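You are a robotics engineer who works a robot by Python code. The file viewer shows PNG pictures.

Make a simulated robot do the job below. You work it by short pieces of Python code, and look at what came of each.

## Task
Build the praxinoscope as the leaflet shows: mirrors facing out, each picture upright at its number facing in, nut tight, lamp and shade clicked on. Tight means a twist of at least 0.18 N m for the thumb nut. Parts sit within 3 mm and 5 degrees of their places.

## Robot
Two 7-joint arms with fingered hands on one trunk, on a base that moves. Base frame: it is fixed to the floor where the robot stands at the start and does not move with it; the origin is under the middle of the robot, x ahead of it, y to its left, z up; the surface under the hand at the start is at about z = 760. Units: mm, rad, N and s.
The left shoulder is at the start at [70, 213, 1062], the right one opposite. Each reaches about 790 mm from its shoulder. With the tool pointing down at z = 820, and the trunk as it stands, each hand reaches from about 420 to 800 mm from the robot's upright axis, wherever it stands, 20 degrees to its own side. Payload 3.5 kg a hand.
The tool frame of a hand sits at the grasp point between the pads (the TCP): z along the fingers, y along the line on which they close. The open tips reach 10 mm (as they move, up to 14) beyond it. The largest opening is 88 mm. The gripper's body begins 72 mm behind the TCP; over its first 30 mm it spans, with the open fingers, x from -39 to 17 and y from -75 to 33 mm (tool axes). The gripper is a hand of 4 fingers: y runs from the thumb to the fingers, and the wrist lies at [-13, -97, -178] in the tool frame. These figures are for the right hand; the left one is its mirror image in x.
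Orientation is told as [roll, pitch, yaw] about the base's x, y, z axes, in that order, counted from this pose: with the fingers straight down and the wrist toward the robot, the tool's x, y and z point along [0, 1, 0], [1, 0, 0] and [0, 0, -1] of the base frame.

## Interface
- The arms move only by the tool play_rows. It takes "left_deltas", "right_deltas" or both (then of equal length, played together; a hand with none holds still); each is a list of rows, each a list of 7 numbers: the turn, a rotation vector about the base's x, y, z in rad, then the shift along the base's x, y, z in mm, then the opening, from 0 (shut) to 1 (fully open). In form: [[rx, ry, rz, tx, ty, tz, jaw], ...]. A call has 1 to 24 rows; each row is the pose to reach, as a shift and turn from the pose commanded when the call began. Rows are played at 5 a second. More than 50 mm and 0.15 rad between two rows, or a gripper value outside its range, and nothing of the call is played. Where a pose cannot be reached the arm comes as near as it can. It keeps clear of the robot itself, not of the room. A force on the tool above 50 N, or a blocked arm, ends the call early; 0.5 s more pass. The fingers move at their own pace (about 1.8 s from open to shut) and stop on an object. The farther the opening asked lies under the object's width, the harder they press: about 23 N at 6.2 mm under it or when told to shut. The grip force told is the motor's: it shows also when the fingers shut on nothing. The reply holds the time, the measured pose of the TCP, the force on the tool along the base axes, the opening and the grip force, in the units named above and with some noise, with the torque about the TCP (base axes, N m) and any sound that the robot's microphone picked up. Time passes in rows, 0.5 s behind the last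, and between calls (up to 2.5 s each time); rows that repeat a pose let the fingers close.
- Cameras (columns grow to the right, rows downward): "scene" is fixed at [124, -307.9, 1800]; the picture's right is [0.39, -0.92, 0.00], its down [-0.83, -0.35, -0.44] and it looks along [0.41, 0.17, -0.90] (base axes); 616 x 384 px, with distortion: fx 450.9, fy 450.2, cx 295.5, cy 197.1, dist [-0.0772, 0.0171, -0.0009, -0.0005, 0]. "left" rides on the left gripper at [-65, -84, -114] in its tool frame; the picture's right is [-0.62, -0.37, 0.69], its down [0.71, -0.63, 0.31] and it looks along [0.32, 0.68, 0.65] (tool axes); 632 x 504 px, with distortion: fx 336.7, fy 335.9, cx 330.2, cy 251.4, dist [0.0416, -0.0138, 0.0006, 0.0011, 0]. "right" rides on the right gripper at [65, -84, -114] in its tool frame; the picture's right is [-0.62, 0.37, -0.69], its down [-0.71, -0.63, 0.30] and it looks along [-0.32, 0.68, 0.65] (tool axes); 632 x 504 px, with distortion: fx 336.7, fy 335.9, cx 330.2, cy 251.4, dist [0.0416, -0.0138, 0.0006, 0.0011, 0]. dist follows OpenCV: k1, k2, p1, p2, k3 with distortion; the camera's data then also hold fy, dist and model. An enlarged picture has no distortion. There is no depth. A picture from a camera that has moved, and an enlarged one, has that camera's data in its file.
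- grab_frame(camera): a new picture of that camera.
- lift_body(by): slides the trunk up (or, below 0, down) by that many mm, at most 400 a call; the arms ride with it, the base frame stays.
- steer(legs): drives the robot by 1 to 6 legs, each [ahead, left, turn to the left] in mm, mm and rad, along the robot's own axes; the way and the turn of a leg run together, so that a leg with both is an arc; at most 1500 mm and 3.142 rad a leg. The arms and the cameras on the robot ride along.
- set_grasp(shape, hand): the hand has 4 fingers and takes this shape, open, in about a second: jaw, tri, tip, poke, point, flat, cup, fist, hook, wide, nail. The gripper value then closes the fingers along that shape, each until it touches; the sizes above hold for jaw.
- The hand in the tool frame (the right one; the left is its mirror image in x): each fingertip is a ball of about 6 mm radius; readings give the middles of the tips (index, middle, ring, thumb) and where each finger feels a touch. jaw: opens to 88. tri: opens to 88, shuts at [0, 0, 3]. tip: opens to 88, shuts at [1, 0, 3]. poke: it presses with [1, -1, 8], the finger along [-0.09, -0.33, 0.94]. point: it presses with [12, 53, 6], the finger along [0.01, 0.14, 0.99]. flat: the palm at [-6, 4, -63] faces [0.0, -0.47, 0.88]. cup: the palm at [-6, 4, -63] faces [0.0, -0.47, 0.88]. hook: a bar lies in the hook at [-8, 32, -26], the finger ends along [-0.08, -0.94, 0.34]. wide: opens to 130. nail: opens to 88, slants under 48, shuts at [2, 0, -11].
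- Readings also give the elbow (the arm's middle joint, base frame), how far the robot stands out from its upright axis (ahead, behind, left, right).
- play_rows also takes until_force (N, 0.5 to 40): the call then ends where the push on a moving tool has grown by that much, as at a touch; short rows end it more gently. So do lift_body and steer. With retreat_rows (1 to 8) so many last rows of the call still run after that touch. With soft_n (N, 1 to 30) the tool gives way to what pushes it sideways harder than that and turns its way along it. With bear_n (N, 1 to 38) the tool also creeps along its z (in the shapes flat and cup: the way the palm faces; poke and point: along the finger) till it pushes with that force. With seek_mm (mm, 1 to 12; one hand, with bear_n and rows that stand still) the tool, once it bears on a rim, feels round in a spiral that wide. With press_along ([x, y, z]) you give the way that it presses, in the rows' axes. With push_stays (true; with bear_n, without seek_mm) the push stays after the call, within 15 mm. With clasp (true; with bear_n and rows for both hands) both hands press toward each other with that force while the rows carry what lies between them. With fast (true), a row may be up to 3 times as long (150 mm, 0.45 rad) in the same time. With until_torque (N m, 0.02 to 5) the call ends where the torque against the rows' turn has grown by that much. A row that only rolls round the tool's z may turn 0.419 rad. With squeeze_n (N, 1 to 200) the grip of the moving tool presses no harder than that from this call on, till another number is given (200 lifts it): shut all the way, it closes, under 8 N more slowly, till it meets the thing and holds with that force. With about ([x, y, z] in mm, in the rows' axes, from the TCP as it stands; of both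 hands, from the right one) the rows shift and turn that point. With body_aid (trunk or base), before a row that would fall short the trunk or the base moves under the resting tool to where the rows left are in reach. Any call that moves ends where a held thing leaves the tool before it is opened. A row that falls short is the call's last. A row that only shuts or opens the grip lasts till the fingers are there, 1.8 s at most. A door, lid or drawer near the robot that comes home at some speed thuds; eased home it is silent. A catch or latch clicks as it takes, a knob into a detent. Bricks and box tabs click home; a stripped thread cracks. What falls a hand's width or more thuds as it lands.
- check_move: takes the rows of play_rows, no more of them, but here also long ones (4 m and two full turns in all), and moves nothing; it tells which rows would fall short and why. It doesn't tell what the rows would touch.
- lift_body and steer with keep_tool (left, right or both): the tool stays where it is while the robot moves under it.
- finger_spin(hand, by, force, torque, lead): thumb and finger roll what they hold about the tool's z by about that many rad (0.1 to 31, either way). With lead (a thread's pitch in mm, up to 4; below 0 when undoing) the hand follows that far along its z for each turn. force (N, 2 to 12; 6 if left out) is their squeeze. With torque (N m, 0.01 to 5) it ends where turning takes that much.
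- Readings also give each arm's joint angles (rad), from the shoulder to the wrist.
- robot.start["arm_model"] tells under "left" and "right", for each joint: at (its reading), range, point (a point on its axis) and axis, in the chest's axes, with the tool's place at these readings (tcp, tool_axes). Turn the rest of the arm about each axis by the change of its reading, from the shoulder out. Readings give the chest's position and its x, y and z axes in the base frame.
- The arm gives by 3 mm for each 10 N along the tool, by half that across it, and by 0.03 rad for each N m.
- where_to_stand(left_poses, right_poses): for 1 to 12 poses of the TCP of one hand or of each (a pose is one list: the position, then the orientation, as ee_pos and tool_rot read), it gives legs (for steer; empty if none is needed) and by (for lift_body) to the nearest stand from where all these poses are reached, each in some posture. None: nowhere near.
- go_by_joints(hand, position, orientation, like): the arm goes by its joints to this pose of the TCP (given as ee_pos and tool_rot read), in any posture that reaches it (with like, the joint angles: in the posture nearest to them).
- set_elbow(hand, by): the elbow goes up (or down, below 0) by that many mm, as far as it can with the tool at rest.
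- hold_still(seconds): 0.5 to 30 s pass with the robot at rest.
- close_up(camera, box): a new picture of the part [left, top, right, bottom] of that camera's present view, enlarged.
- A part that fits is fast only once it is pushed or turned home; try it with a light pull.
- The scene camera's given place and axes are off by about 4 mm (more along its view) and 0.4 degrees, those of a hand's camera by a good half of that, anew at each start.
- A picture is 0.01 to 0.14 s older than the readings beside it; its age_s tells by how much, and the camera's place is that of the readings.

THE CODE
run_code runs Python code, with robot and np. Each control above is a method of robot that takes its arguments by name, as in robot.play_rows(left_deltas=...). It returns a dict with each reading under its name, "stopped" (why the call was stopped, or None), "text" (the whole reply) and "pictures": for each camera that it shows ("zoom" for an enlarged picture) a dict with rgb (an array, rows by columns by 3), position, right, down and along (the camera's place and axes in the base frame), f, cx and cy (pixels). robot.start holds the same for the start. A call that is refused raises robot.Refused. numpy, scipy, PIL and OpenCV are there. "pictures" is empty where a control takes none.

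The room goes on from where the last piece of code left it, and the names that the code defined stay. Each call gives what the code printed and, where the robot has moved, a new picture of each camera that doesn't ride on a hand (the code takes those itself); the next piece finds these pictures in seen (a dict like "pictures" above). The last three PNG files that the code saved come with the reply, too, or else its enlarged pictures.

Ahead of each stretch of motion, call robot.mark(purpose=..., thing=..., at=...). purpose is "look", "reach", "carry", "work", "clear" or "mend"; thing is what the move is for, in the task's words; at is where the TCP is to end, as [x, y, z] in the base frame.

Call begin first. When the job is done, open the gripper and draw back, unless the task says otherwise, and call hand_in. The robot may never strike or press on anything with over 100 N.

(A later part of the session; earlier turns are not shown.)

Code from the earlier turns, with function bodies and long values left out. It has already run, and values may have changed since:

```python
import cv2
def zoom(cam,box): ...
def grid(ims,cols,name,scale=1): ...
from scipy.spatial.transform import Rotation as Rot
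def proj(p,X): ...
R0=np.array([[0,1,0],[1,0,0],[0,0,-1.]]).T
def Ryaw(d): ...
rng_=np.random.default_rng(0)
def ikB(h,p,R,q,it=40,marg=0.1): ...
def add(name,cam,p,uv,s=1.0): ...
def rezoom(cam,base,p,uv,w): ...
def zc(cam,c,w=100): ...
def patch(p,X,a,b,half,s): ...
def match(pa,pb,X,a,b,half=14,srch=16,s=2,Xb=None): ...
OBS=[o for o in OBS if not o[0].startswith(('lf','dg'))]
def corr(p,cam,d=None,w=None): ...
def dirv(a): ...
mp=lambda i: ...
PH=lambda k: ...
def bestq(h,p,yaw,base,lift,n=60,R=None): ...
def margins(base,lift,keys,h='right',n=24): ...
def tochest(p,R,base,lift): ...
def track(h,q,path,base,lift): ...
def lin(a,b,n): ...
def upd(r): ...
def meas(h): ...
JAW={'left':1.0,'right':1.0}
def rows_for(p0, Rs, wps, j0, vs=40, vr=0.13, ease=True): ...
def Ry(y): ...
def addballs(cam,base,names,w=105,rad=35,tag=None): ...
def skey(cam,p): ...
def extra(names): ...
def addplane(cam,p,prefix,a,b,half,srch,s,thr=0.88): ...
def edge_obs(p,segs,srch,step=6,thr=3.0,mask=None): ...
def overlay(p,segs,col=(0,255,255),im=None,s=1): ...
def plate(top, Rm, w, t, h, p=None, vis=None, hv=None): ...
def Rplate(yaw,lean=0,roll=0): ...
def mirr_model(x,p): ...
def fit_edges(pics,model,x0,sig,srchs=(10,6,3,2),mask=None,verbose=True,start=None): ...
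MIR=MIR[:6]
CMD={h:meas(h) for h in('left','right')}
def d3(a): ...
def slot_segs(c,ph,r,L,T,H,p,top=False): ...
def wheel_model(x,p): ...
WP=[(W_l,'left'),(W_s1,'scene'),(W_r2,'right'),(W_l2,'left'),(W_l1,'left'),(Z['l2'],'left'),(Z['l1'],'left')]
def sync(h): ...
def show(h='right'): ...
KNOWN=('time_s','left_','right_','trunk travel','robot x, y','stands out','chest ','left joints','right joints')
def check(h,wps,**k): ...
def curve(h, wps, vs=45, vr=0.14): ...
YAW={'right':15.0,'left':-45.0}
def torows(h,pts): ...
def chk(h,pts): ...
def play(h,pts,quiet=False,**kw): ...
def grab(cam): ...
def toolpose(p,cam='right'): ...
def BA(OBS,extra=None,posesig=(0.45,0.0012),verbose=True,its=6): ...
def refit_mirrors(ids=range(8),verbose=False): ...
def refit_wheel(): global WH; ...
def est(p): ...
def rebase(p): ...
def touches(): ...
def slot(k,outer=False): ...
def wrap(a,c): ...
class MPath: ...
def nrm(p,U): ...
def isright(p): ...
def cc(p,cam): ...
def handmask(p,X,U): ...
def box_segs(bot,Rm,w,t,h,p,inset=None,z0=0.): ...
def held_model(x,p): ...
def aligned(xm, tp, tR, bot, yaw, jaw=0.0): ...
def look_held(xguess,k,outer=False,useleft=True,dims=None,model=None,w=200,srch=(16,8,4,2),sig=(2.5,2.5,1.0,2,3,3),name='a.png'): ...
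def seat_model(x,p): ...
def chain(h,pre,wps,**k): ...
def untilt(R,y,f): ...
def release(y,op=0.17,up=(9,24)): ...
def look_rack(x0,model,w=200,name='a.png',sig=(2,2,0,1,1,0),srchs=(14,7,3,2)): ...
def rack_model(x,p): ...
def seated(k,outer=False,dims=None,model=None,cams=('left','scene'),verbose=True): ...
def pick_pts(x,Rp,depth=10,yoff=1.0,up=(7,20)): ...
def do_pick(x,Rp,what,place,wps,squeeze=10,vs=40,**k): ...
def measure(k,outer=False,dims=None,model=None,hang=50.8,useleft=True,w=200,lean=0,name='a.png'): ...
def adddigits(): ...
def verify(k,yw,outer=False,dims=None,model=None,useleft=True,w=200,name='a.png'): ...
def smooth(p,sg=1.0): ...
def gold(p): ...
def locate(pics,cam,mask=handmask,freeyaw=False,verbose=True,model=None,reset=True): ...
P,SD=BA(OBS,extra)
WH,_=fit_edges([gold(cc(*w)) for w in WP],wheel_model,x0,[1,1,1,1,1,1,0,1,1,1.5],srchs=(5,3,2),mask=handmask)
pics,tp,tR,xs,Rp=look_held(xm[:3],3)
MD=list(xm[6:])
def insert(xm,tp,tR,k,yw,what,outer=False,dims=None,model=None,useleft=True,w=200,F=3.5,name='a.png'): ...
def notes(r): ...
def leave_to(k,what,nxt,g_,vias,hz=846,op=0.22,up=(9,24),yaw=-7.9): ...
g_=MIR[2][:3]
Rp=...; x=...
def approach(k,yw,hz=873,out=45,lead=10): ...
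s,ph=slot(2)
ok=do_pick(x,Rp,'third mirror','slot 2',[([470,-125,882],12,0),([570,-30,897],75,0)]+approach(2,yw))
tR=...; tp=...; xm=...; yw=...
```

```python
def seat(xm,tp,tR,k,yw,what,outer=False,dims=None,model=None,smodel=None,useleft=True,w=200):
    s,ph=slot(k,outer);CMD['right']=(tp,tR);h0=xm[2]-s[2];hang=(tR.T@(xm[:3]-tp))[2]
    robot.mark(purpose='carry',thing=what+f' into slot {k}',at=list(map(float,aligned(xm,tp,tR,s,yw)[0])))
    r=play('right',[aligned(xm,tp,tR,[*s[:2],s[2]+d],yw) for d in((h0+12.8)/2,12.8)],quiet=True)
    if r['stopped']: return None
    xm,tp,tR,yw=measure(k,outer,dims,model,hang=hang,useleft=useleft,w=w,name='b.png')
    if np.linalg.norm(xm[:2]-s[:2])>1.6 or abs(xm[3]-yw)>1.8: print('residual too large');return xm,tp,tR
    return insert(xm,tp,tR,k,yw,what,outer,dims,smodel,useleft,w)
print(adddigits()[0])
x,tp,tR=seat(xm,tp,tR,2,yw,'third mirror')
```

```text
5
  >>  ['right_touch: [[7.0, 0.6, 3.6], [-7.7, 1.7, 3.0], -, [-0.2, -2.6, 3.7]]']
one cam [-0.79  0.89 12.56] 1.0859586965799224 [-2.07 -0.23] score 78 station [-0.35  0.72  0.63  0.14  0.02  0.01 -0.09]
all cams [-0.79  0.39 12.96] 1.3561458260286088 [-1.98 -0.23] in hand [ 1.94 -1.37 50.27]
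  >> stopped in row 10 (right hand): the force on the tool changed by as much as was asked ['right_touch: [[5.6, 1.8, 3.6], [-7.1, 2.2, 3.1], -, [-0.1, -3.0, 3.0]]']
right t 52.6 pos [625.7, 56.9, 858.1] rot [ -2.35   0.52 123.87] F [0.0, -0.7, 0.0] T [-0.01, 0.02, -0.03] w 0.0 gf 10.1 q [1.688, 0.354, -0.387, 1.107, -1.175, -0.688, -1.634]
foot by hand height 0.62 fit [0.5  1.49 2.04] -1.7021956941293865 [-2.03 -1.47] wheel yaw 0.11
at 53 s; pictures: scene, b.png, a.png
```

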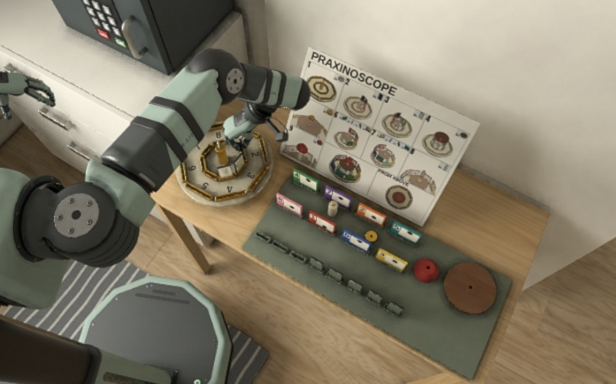

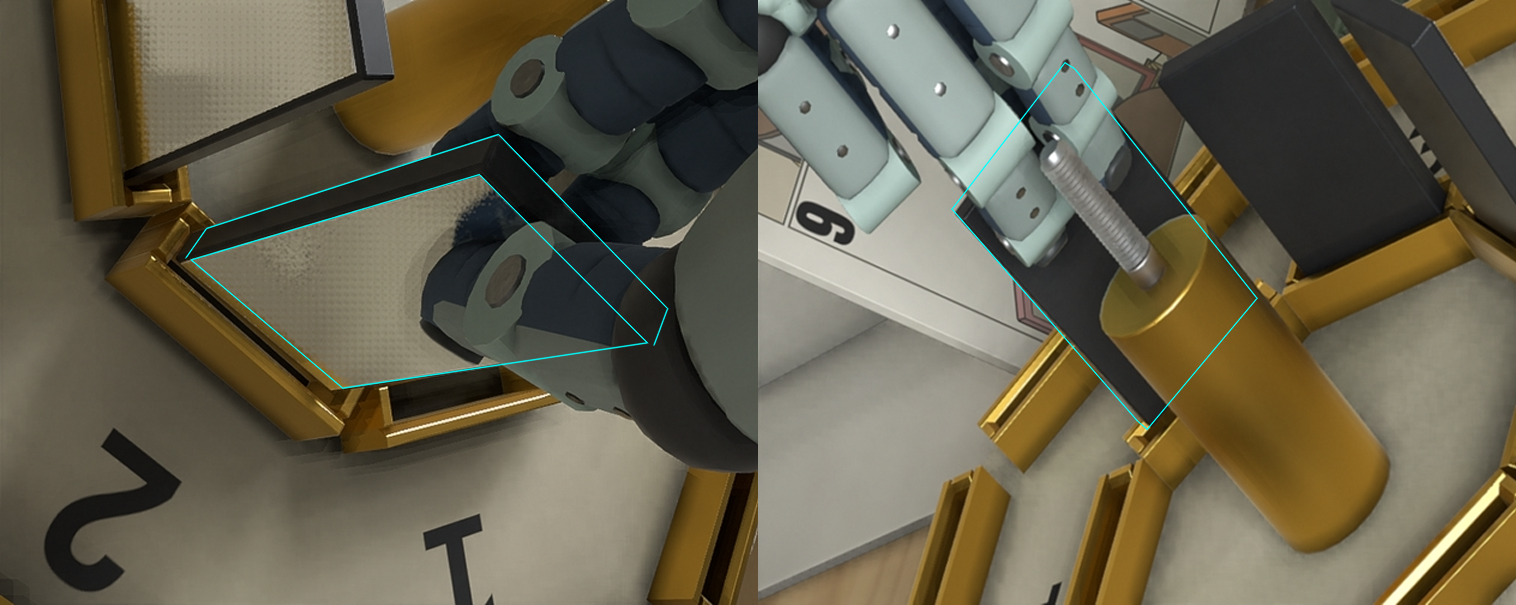

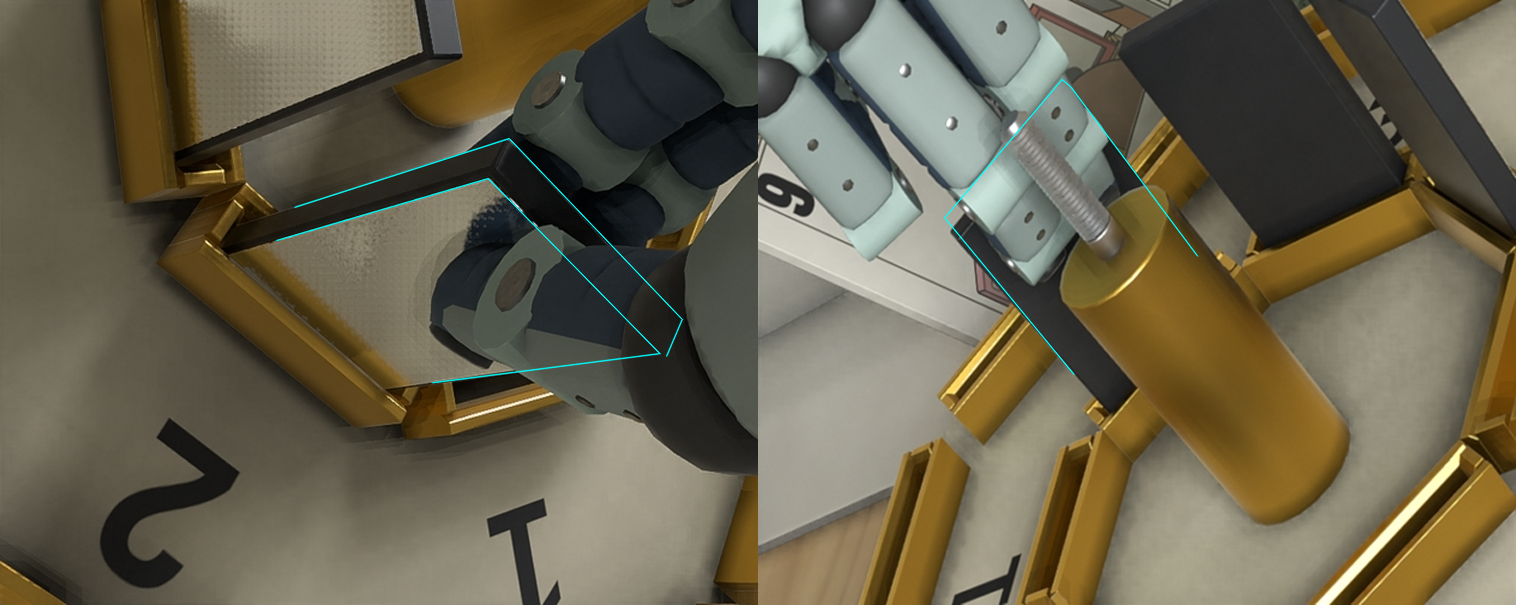

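```python
g_=MIR[3][:3]
ok=leave_to(2,'mirror','fourth mirror',g_,[([615,0,897],108),([530,-100,890],50),([455,-195,868],2)])
if ok:
    x,a,Rp=look_rack([*g_,-7.9,0,0,*MD],rack_model);print(g_,est(Rp)[0])
    grid([overlay(a,rack_model(x,a))]+seated(2,cams=('left',))+[zc('scene',(225,160),100)['rgb']],3,'a.png')
```

```text
right t 59.1 pos [436.3, -225.0, 845.3] rot [-0.34  0.23 -7.91] F [0.1, -0.7, 0.1] T [0.03, 0.0, 0.02] w 20.3 gf 0.0 q [2.155, 1.117, -1.021, 1.995, -1.059, 0.456, -1.159]
fit [ 433.49 -224.26  831.83   -7.61   -0.27    0.     31.25    5.18   60.83    0.57] sd [0.09 0.09 0.34 0.29] n 79 med 0.1
[ 433.36 -224.38  831.83] [ 435.52 -225.95  844.98]
slot 2 off [0.71 0.48 0.35] yaw,lean,roll 0.39186595964650905 [-0.16 -0.68] sd [0.43 0.57 0.61 1.02 1.39 0.32]
at 59 s; pictures: scene, a.png
```

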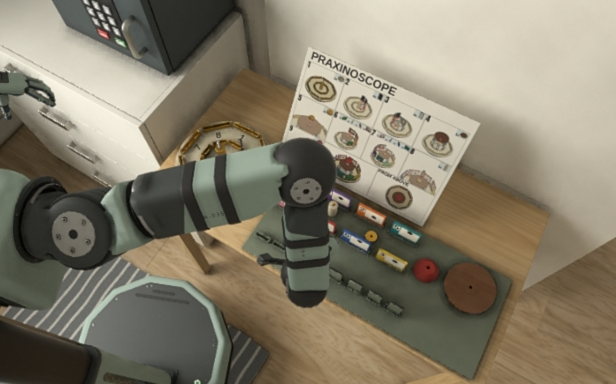

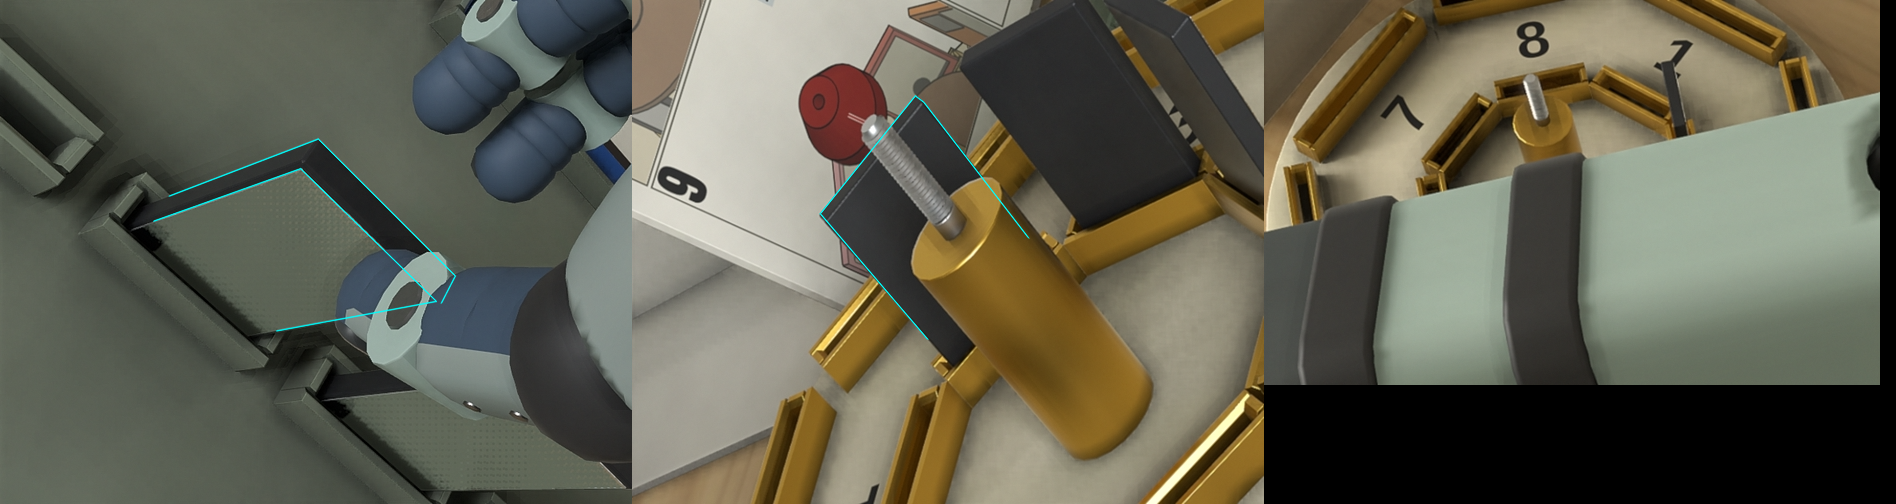

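```python
s,ph=slot(1);yw=wrap(ph+180,170);o=d3(ph);print(s,yw)
ok=do_pick(x,Rp,'fourth mirror','slot 1',[([465,-175,885],12,0),([580,-30,925],100,0),([645,65,933],162,0),([*(s+o*3)[:2],912],yw,0),([*(s-o*1.5)[:2],873],yw,0)])
if ok: xm,tp,tR,yw=measure(1,hang=50.5)
```

```text
[646.45  89.54 806.9 ] 172.09739042618784
  >>  ['right_touch: [[7.9, 3.8, 2.4], [-6.9, 2.6, 3.0], -, [-0.2, -1.4, 1.7]]']
  >>  ['right_touch: [[8.0, 5.0, 1.8], [-7.9, 2.9, 1.8], -, [0.1, -1.4, 1.9]]']
  >>  ['right_touch: [[7.8, 4.3, 1.0], [-7.0, 3.2, 2.2], -, [-0.4, -1.7, 1.7]]']
right t 68.9 pos [644.1, 90.9, 873.7] rot [  0.23  -0.06 171.94] F [-0.3, -0.9, -0.1] T [-0.01, 0.01, 0.02] w 5.4 gf 10.1 q [1.515, 0.284, 0.01, 0.63, -1.056, -1.487, -1.995]
one cam [ 0.38  1.76 15.96] -5.575040688595635 [ 3.97 -0.81] score 88 station [-1.49 -0.03  1.24  0.18  0.1   0.03  0.13]
all cams [-0.01  2.14 15.05] -5.992878132938017 [ 4.17 -0.81] in hand [-1.37 -3.74 51.57]
at 69 s; pictures: scene, a.png
```

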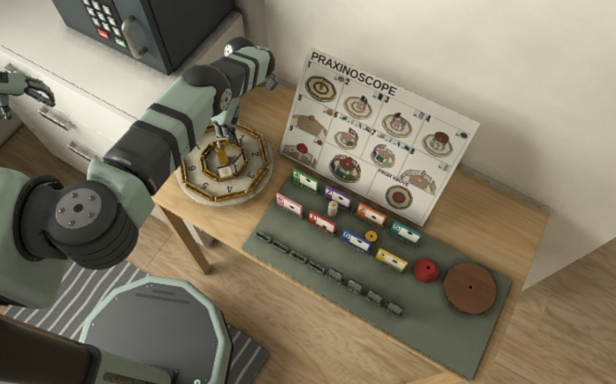

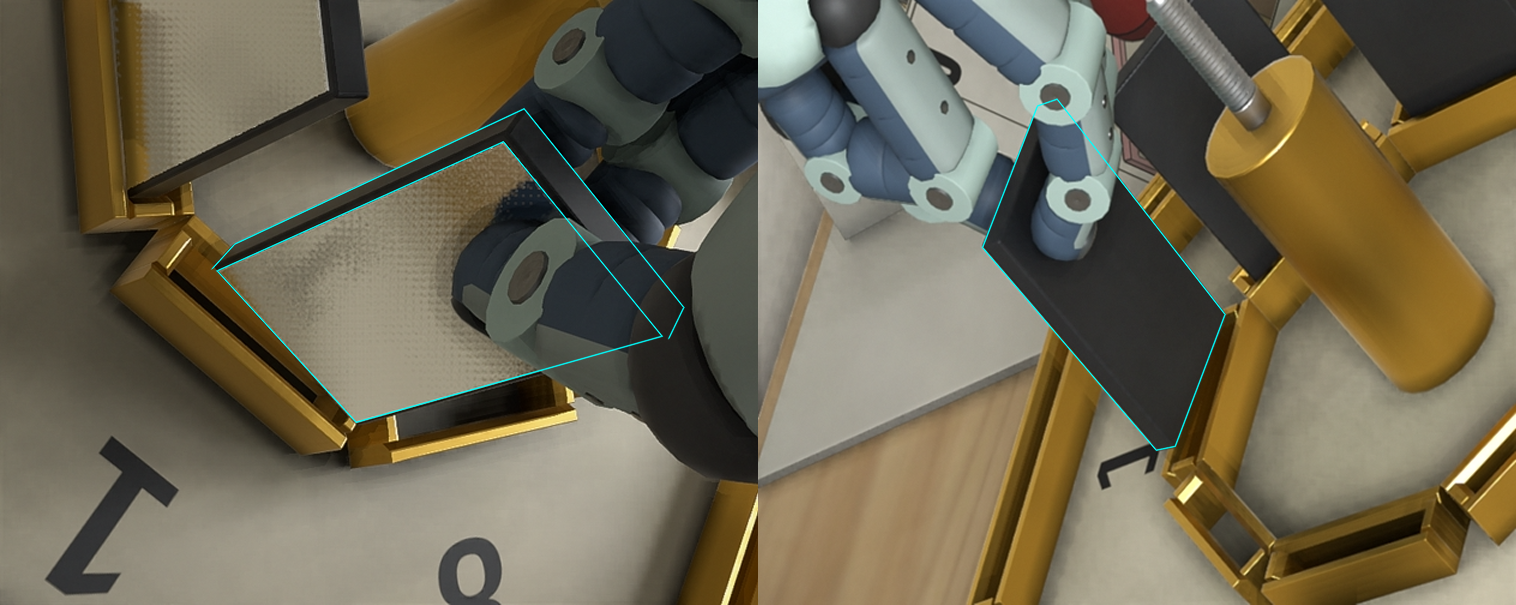

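```python
print(adddigits()[0])
CMD['right']=(tp,tR)
t=chk('right',[aligned(xm,tp,tR,[*s[:2],s[2]+d],yw) for d in(13,5,-3)]);print(t)
if 'every row' in t: x,tp,tR=seat(xm,tp,tR,1,yw,'fourth mirror')
```

```text
5
every row is in reach
  >>  ['right_touch: [[8.4, 4.4, 1.7], [-6.7, 3.2, 2.7], -, [0.5, -0.8, 2.0]]']
one cam [ 0.93  0.43 14.23] 0.6164763881380111 [-0.51 -0.32] score 82 station [-0.02 -0.14  1.65  0.17  0.04  0.01  0.11]
all cams [ 0.44  0.76 12.96] -0.19284762498296004 [-0.01 -0.08] in hand [-1.34 -4.14 51.75]
  >> stopped in row 10 (right hand): the force on the tool changed by as much as was asked ['right_touch: [[7.4, 4.8, 1.9], [-7.0, 3.4, 2.1], -, [-0.2, -1.1, 1.6]]']
right t 72.1 pos [649.1, 88.2, 857.9] rot [  0.34  -4.3  178.02] F [0.2, 0.1, 0.3] T [-0.01, -0.04, 0.01] w 5.5 gf 9.5 q [1.381, 0.271, 0.187, 0.426, -0.756, -1.728, -2.304]
foot by hand height 0.39 fit [ 0.23 -0.21  0.43] 0.06681217708984377 [ 0.7  -0.08] wheel yaw 0.17
at 72 s; pictures: scene, b.png, a.png
```

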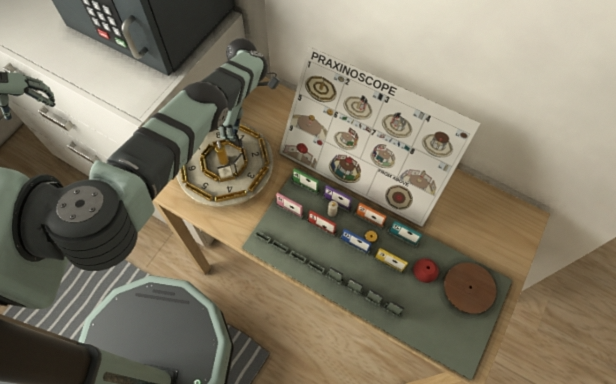

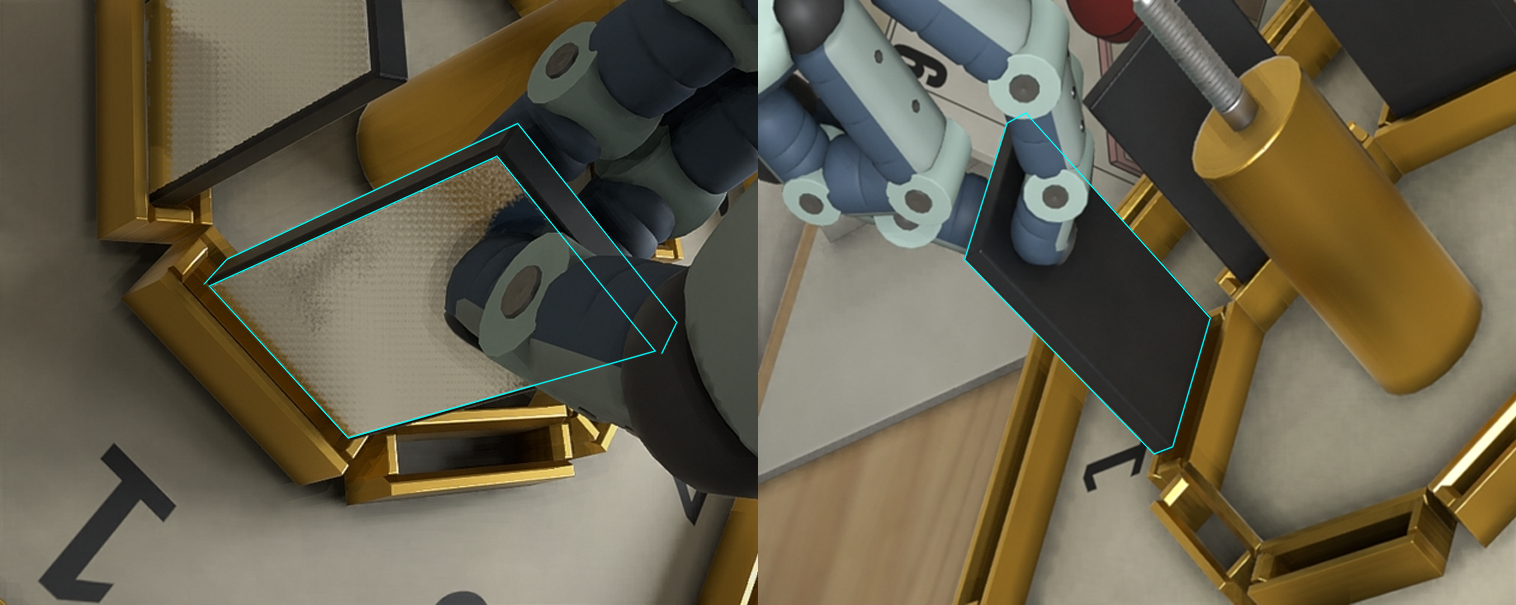

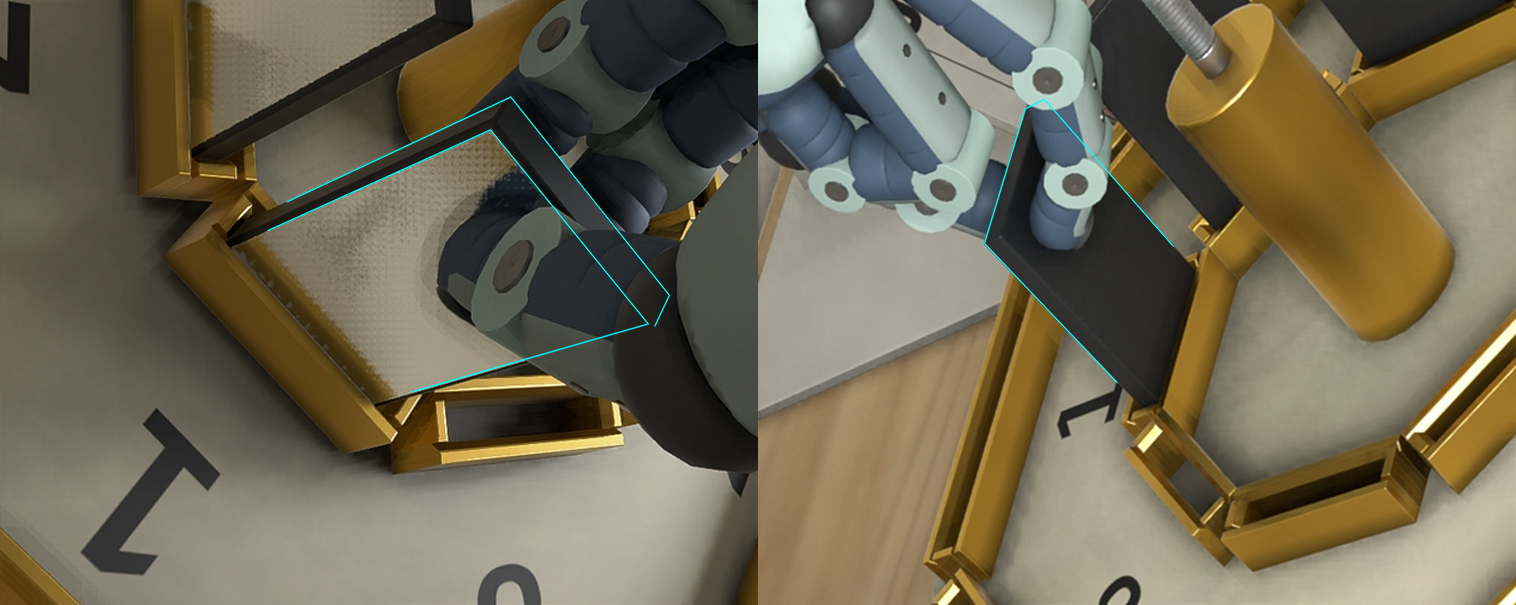

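```python
g_=MIR[4][:3];YAW['right']=178
ok=leave_to(1,'mirror','fifth mirror',g_,[([642,55,905],160),([590,-30,902],115),([510,-150,888],50),([446,-248,866],2)],up=(9,26))
if ok:
    x,a,Rp=look_rack([*g_,-7.9,0,0,*MD],rack_model);print(g_,est(Rp)[0])
    grid([overlay(a,rack_model(x,a))]+seated(1,cams=('left','scene')),3,'a.png')
```

```text
right hand would fall short: row 23, 24 (row 23: joint 5, 7 at its end (1 is at the shoulder); short by 13.0 mm and 2.967 rad; another posture of the arm reaches the last pose; with body_aid the robot looks for a place from which the rows are in reach)
at 72 s; pictures: scene
```

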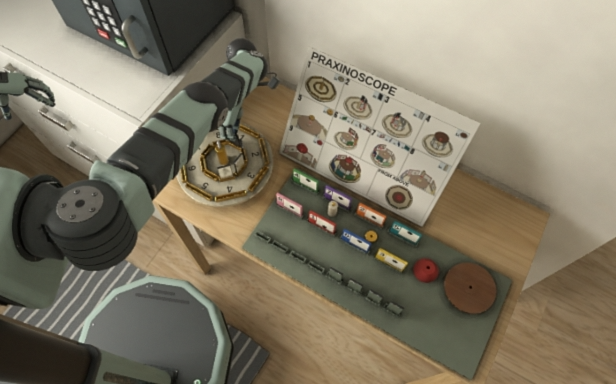

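```python
def torows(h,pts):
    p0,Rs=CMD[h];out=[];prev=np.zeros(3)
    for w in pts:
        rv=Rot.from_matrix(w[1]@Rs.T).as_rotvec();n=np.linalg.norm(rv)
        if n>1:
            alt=rv/n*(n-2*np.pi)
            if np.linalg.norm(alt-prev)<np.linalg.norm(rv-prev): rv=alt
        prev=rv;out.append([*map(float,rv),*map(float,np.array(w[0])-p0),float(w[2])])
    return out
def play(h,pts,quiet=False,**kw):
    r=None;nparts=int(np.ceil(len(pts)/24));m=int(np.ceil(len(pts)/nparts))
    for i in range(0,len(pts),m):
        part=pts[i:i+m];r=upd(robot.play_rows(**{h+'_deltas':torows(h,part)},**kw));JAW[h]=part[-1][2]
        if r['stopped']: 
            sync(h);notes(r);show(h);return r
        CMD[h]=(np.array(part[-1][0],float),part[-1][1])
        if len(part[-1])>3: YAW[h]=part[-1][3]
        if i+m>=len(pts): notes(r)
    if not quiet: show(h)
    return r
def leave_to(k,what,nxt,g_,vias,hz=846,op=0.22,up=(9,24),yaw=-7.9):
    y=YAW['right']
    pts=chain('right',release(y,up=up),[(v,a,op) for v,a in vias]+[([g_[0]+1,g_[1],hz],yaw,op)],vr=0.146,vs=48)
    t=chk('right',pts);print(len(pts),end=' ')
    if 'every row' not in t: print(t);return False
    robot.mark(purpose='clear',thing=what+f' in slot {k}',at=list(map(float,pts[2][0])))
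    n=1 if len(pts)<=25 else 3
    r=play('right',pts[:n],quiet=True)
    robot.mark(purpose='reach',thing=nxt,at=[float(g_[0]),float(g_[1]),float(hz-25)])
    r=play('right',pts[n:]);return not r['stopped']
ok=leave_to(1,'mirror','fifth mirror',g_,[([642,55,905],160),([590,-30,902],115),([510,-150,888],50),([446,-248,866],2)],up=(9,26))
if ok:
    x,a,Rp=look_rack([*g_,-7.9,0,0,*MD],rack_model);print(g_,est(Rp)[0])
    grid([overlay(a,rack_model(x,a))]+seated(1,cams=('left','scene')),3,'a.png')
```

```text
27 right t 79.9 pos [429.7, -273.1, 844.9] rot [ 0.17  0.   -7.68] F [0.4, 0.4, 0.4] T [0.01, 0.0, -0.03] w 20.0 gf 0.1 q [2.248, 1.192, -1.131, 1.812, -1.033, 0.321, -1.073]
fit [ 425.72 -273.21  831.81   -7.63   -0.35    0.     31.25    5.18   60.83    0.57] sd [0.08 0.09 0.34 0.29] n 78 med 0.08
[ 426.54 -273.96  831.81] [ 429.14 -274.37  844.9 ]
slot 1 off [-0.17 -0.14  0.44] yaw,lean,roll 0.1554022980323566 [-0.1  -0.08] sd [0.33 0.38 0.2  0.3  0.47 0.43]
at 80 s; pictures: scene, a.png
```

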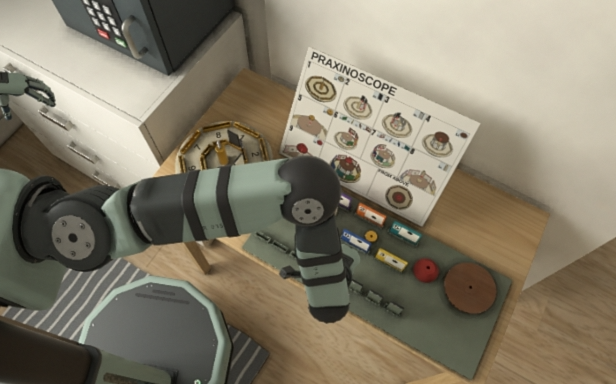

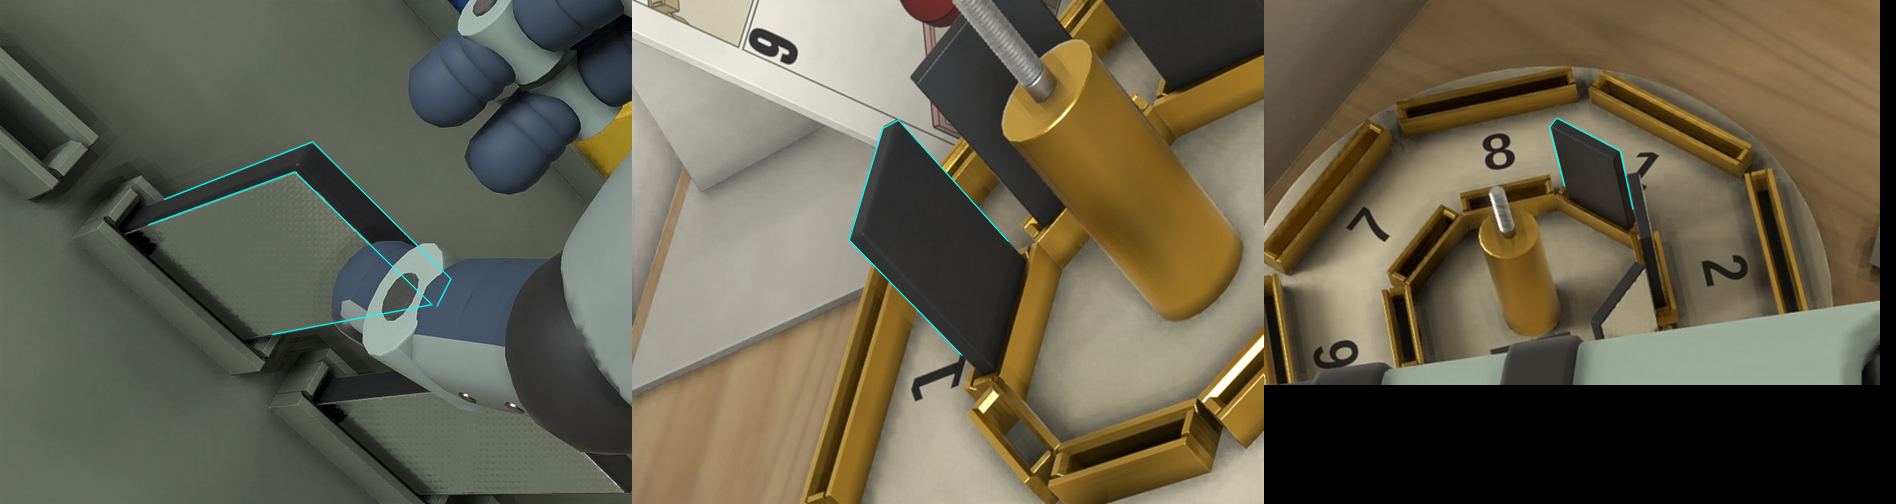

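```python
s,ph=slot(8);yw=wrap(ph+180,-140);o=d3(ph);print(s,yw)
a_,b_=pick_pts(x,Rp)
cands={'A':[([455,-225,880],-10,0),([500,-60,885],-35,0),([497,70,884],-62,0),([545,165,886],-100,0),([625,180,888],-135,0),([*(s+o*14)[:2],878],yw,0),([*(s-o*2)[:2],873],yw,0)],
'B':[([455,-225,880],-10,0),([510,-40,915],-40,0),([535,90,930],-75,0),([585,165,905],-115,0),([632,162,888],-138,0),([*(s+o*10)[:2],878],yw,0),([*(s-o*2)[:2],873],yw,0)]}
for n,w in cands.items():
    pts=chain('right',a_[-2:]+b_,w,vs=45,vr=0.146);print(n,len(pts),chk('right',pts+[([*s[:2],855],Ry(yw),0,yw)]))
    print(min(np.linalg.norm(p[0][:2]-slot(4)[0][:2]) for p in pts))
```

```text
[636.24 128.72 806.9 ] -142.90260957381213
A 24 every row is in reach
54.92287819581509
B 24 every row is in reach
23.2720788527122
at 80 s; pictures: scene
```

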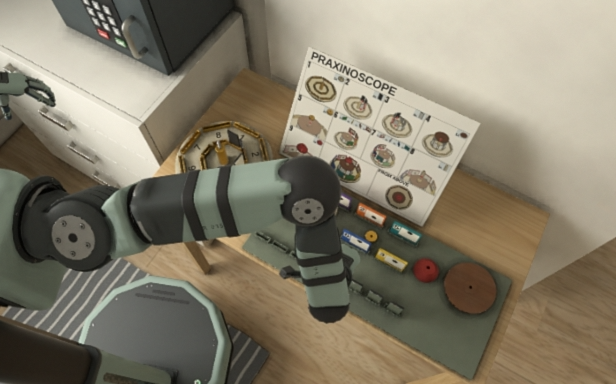

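```python
ok=do_pick(x,Rp,'fifth mirror','slot 8',cands['A'],vs=42)
if ok: xm,tp,tR,yw=measure(8,hang=50.5)
```

```text
>>  ['right_touch: [[7.4, 1.2, 4.3], [-7.2, 2.6, 2.8], -, [-0.3, -3.9, 2.4]]']
  >>  ['right_touch: [[6.1, 1.4, 3.4], [-8.7, 2.1, 3.2], -, [-0.6, -3.7, 1.5]]']
right t 87.8 pos [635.8, 130.5, 874.4] rot [   0.     0.  -142.9] F [0.0, 0.0, 0.0] T [-0.02, -0.02, 0.02] w 1.1 gf 10.6 q [1.581, -0.145, 0.115, 0.768, 1.117, -1.309, 1.915]
one cam [-1.47  3.37 16.76] 1.3507487615691502 [-0.62 -3.5 ] score 41 station [-2.37  0.63  1.14  0.16  0.09 -0.05  0.08]
all cams [-1.14  3.43 15.88] 1.8190837561299702 [ 0.34 -3.06] in hand [-1.42 -2.15 52.24]
at 88 s; pictures: scene, a.png
```

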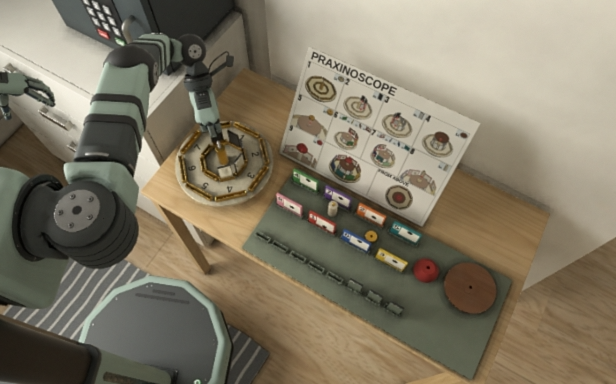

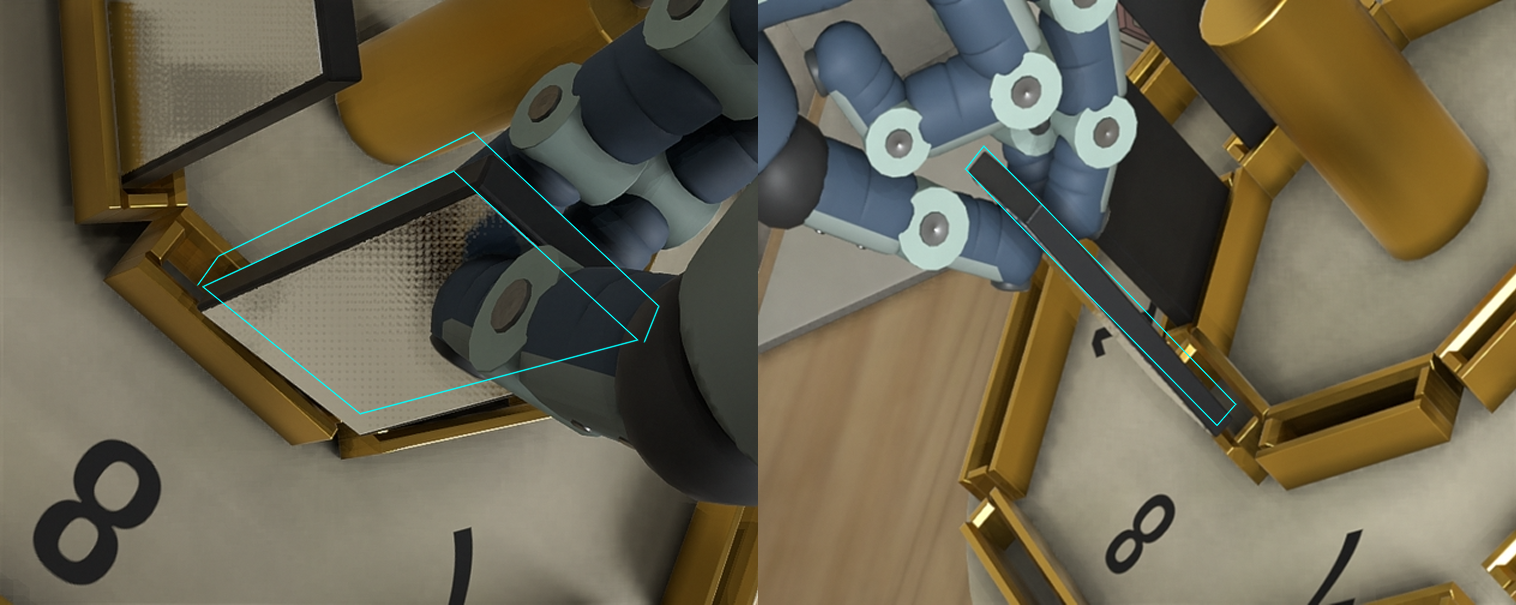

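```python
def coarse(p,model,xn,pivot_h,N=12000,sp=(1.5,1.8,1.0,3,3.5,3),top=6,blur=2.0):
    # random search round the nominal pose, turning about the grip point
    xn=np.array(xn,float);Rn=Rplate(*xn[3:6]);piv=xn[:3]+Rn[:,2]*pivot_h
    L=[];Nn=[]
    for sg in model(xn,p):
        if sg is None: continue
        U=proj(p,[sg[0],sg[1]]);n=int(np.clip(np.linalg.norm(U[1]-U[0])/14,2,20));t=(np.arange(n)+.5)/n
        X=sg[0]+t[:,None]*(sg[1]-sg[0]);m=handmask(p,X,proj(p,X));d=(U[1]-U[0])/np.linalg.norm(U[1]-U[0])
        L+=list((X[~m]-piv)@Rn);Nn+=[[-d[1],d[0]]]*int((~m).sum())
    L=np.array(L);Nn=np.array(Nn)
    im=smooth(p,blur);gx=cv2.Sobel(im,cv2.CV_32F,1,0)/8;gy=cv2.Sobel(im,cv2.CV_32F,0,1)/8
    D=rng_.normal(size=(N,6))*sp;D[0]=0
    A=xn[3:6]+D[:,3:];Rs=Rot.from_euler('yxz',A[:,[1,2,0]],degrees=True).as_matrix()
    X=piv+D[:,None,:3]+np.einsum('nij,mj->nmi',Rs,L);U=proj(p,X.reshape(-1,3)).reshape(N,-1,2).astype(np.float32)
    g_=cv2.remap(gx,U[...,0],U[...,1],cv2.INTER_LINEAR)*Nn[None,:,0,None]+cv2.remap(gy,U[...,0],U[...,1],cv2.INTER_LINEAR)*Nn[None,:,1,None]
    sc=np.minimum(np.linalg.norm(g_,axis=2),12).mean(1);o=np.argsort(-sc)[:top]
    return [np.r_[piv+D[i,:3]-Rs[i][:,2]*pivot_h,A[i],xn[6:]] for i in o]
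def measure(k,outer=False,dims=None,model=None,hang=50.8,useleft=True,w=200,name='a.png',prev=None):
    s,ph=slot(k,outer);dims=dims or MD;model=model or held_model
    tp,tR=CMD['right'];yw=wrap(ph+(0 if outer else 180),YAW['right'])
    pics,tp,tR,xs,Rp=look_held(tp+tR@[0,-1,hang],k,outer,useleft,w=w)
    best=None;Rm=tR@R0.T;e=Rot.from_matrix(Ryaw(-yw)@Rm).as_euler('yxz',degrees=True)
    Rm=Rplate(yw+e[2],e[0]+1.5,e[1]);xn=[*(tp+tR@[0,-.7,3]-Rm[:,2]*(hang-3)),yw+e[2],e[0]+1.5,e[1],*dims]
    for x0 in coarse(pics[0],model,xn,hang-3):
        x,_=fit_edges(pics[:1],model,x0,[2,2,1.2,3,3,3]+[0]*len(dims),srchs=(8,4,2),mask=handmask,verbose=False)
        o=edge_obs(pics[0],model(x,pics[0]),1.5,mask=handmask);sc=sum(q[4] for q in o)
        if best is None or sc>best[0]: best=(sc,x)
    x1=best[1];print('one cam',x1[:3]-s,round(x1[3]-yw,2),x1[4:6],'score',round(best[0]),'station',xs)
    xm,_=fit_edges(pics,model,x1,[1,1,1,2,2,2]+[0]*len(dims),srchs=(5,3,2),mask=handmask,verbose=False)
    print('all cams',xm[:3]-s,round(xm[3]-yw,2),xm[4:6],'in hand',tR.T@(xm[:3]-tp))
    grid([overlay(p,model(xm,p),s=1.2) for p in pics],2,name);measure.score=best[0]
    return xm,tp,tR,yw
print(adddigits()[0])
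xm,tp,tR,yw=measure(8,hang=50.5)
```

```text
3
one cam [ 0.6   6.48 16.87] 3.51 [ 3.02 -1.38] score 115 station [-2.41  0.65  1.19  0.15  0.08 -0.05  0.11]
all cams [-0.1   6.51 15.72] 3.26 [ 3.31 -1.28] in hand [-3.22 -4.86 52.47]
at 88 s; pictures: a.png
```

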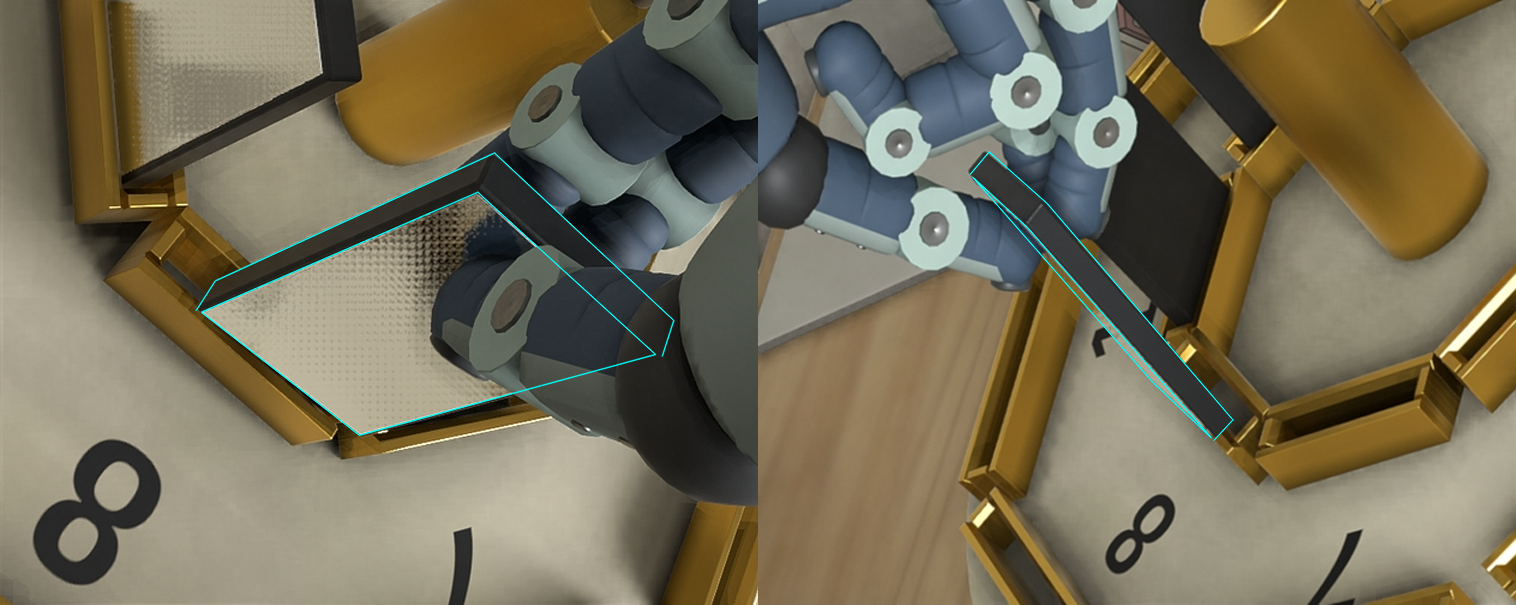

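```python
WP.append((zoom('right',[20,90,400,504]),'right'))
def recal():
    global P,SD,WH
    P,SD=BA(OBS,extra,posesig=(0.6,0.0015))
    x0=WH.copy();x0[:3]=np.mean([(P['dg1']+P['dg5'])/2,(P['dg2']+P['dg6'])/2,(P['dg4']+P['dg8'])/2],0)
    WH,_=fit_edges([gold(cc(*w)) for w in WP],wheel_model,x0,[1,1,1,1,1,1,0,1,1,1.5],srchs=(5,3,2),mask=handmask)
recal();refit_mirrors(range(5,8))
xm,tp,tR,yw=measure(8,hang=51.5)
s,ph=slot(8);CMD['right']=(tp,tR)
t=chk('right',[aligned(xm,tp,tR,[*s[:2],s[2]+d],yw) for d in(13,5,-3)]);print(t)
if 'every row' in t and measure.score>75: x,tp,tR=seat(xm,tp,tR,8,yw,'fifth mirror')
```

```text
scene [ 4.85 -4.2  -1.98] [-0.48 -0.59 -0.19] +- [1.32 1.56 0.95] [0.08 0.07 0.07]
left [-0.91 -2.4  -2.49] [-0.09 -0.07  0.03] +- [0.71 0.64 0.66] [0.08 0.07 0.07]
right [0.25 2.07 2.67] [-0.11  0.02 -0.11] +- [0.44 0.36 0.56] [0.07 0.06 0.06]
median r 0.17 bad [] fix [-0.27 -0.6  -0.26 -1.83]
station rms 0.48 0.00084
fit [594.78  96.49 805.44  -7.88  52.92 105.89  38.6   76.6   11.77  10.41] sd [0.02 0.02 0.05 0.03 0.02 0.02 0.12 0.04 0.09] n 2220 med 0.12
one cam [ 0.36  6.52 16.62] 3.38 [ 3.17 -1.38] score 116 station [-0.99  0.14  0.56  0.14  0.03 -0.01  0.1 ]
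all cams [-0.03  6.5  15.94] 3.32 [ 3.33 -1.26] in hand [-3.78 -4.45 53.08]
every row is in reach
  >>  ['right_touch: [[7.0, 1.7, 3.7], [-8.0, 2.7, 3.8], -, [0.6, -4.2, 2.1]]']
one cam [ 0.65 -3.58 12.75] 1.09 [0.86 0.88] score 109 station [ 0.07 -0.31 -0.13  0.11 -0.06  0.01 -0.04]
all cams [ 0.37 -3.58 12.29] 1.1 [1.01 0.94] in hand [-2.15 -5.48 53.21]
residual too large
at 89 s; pictures: scene, a.png, b.png
```

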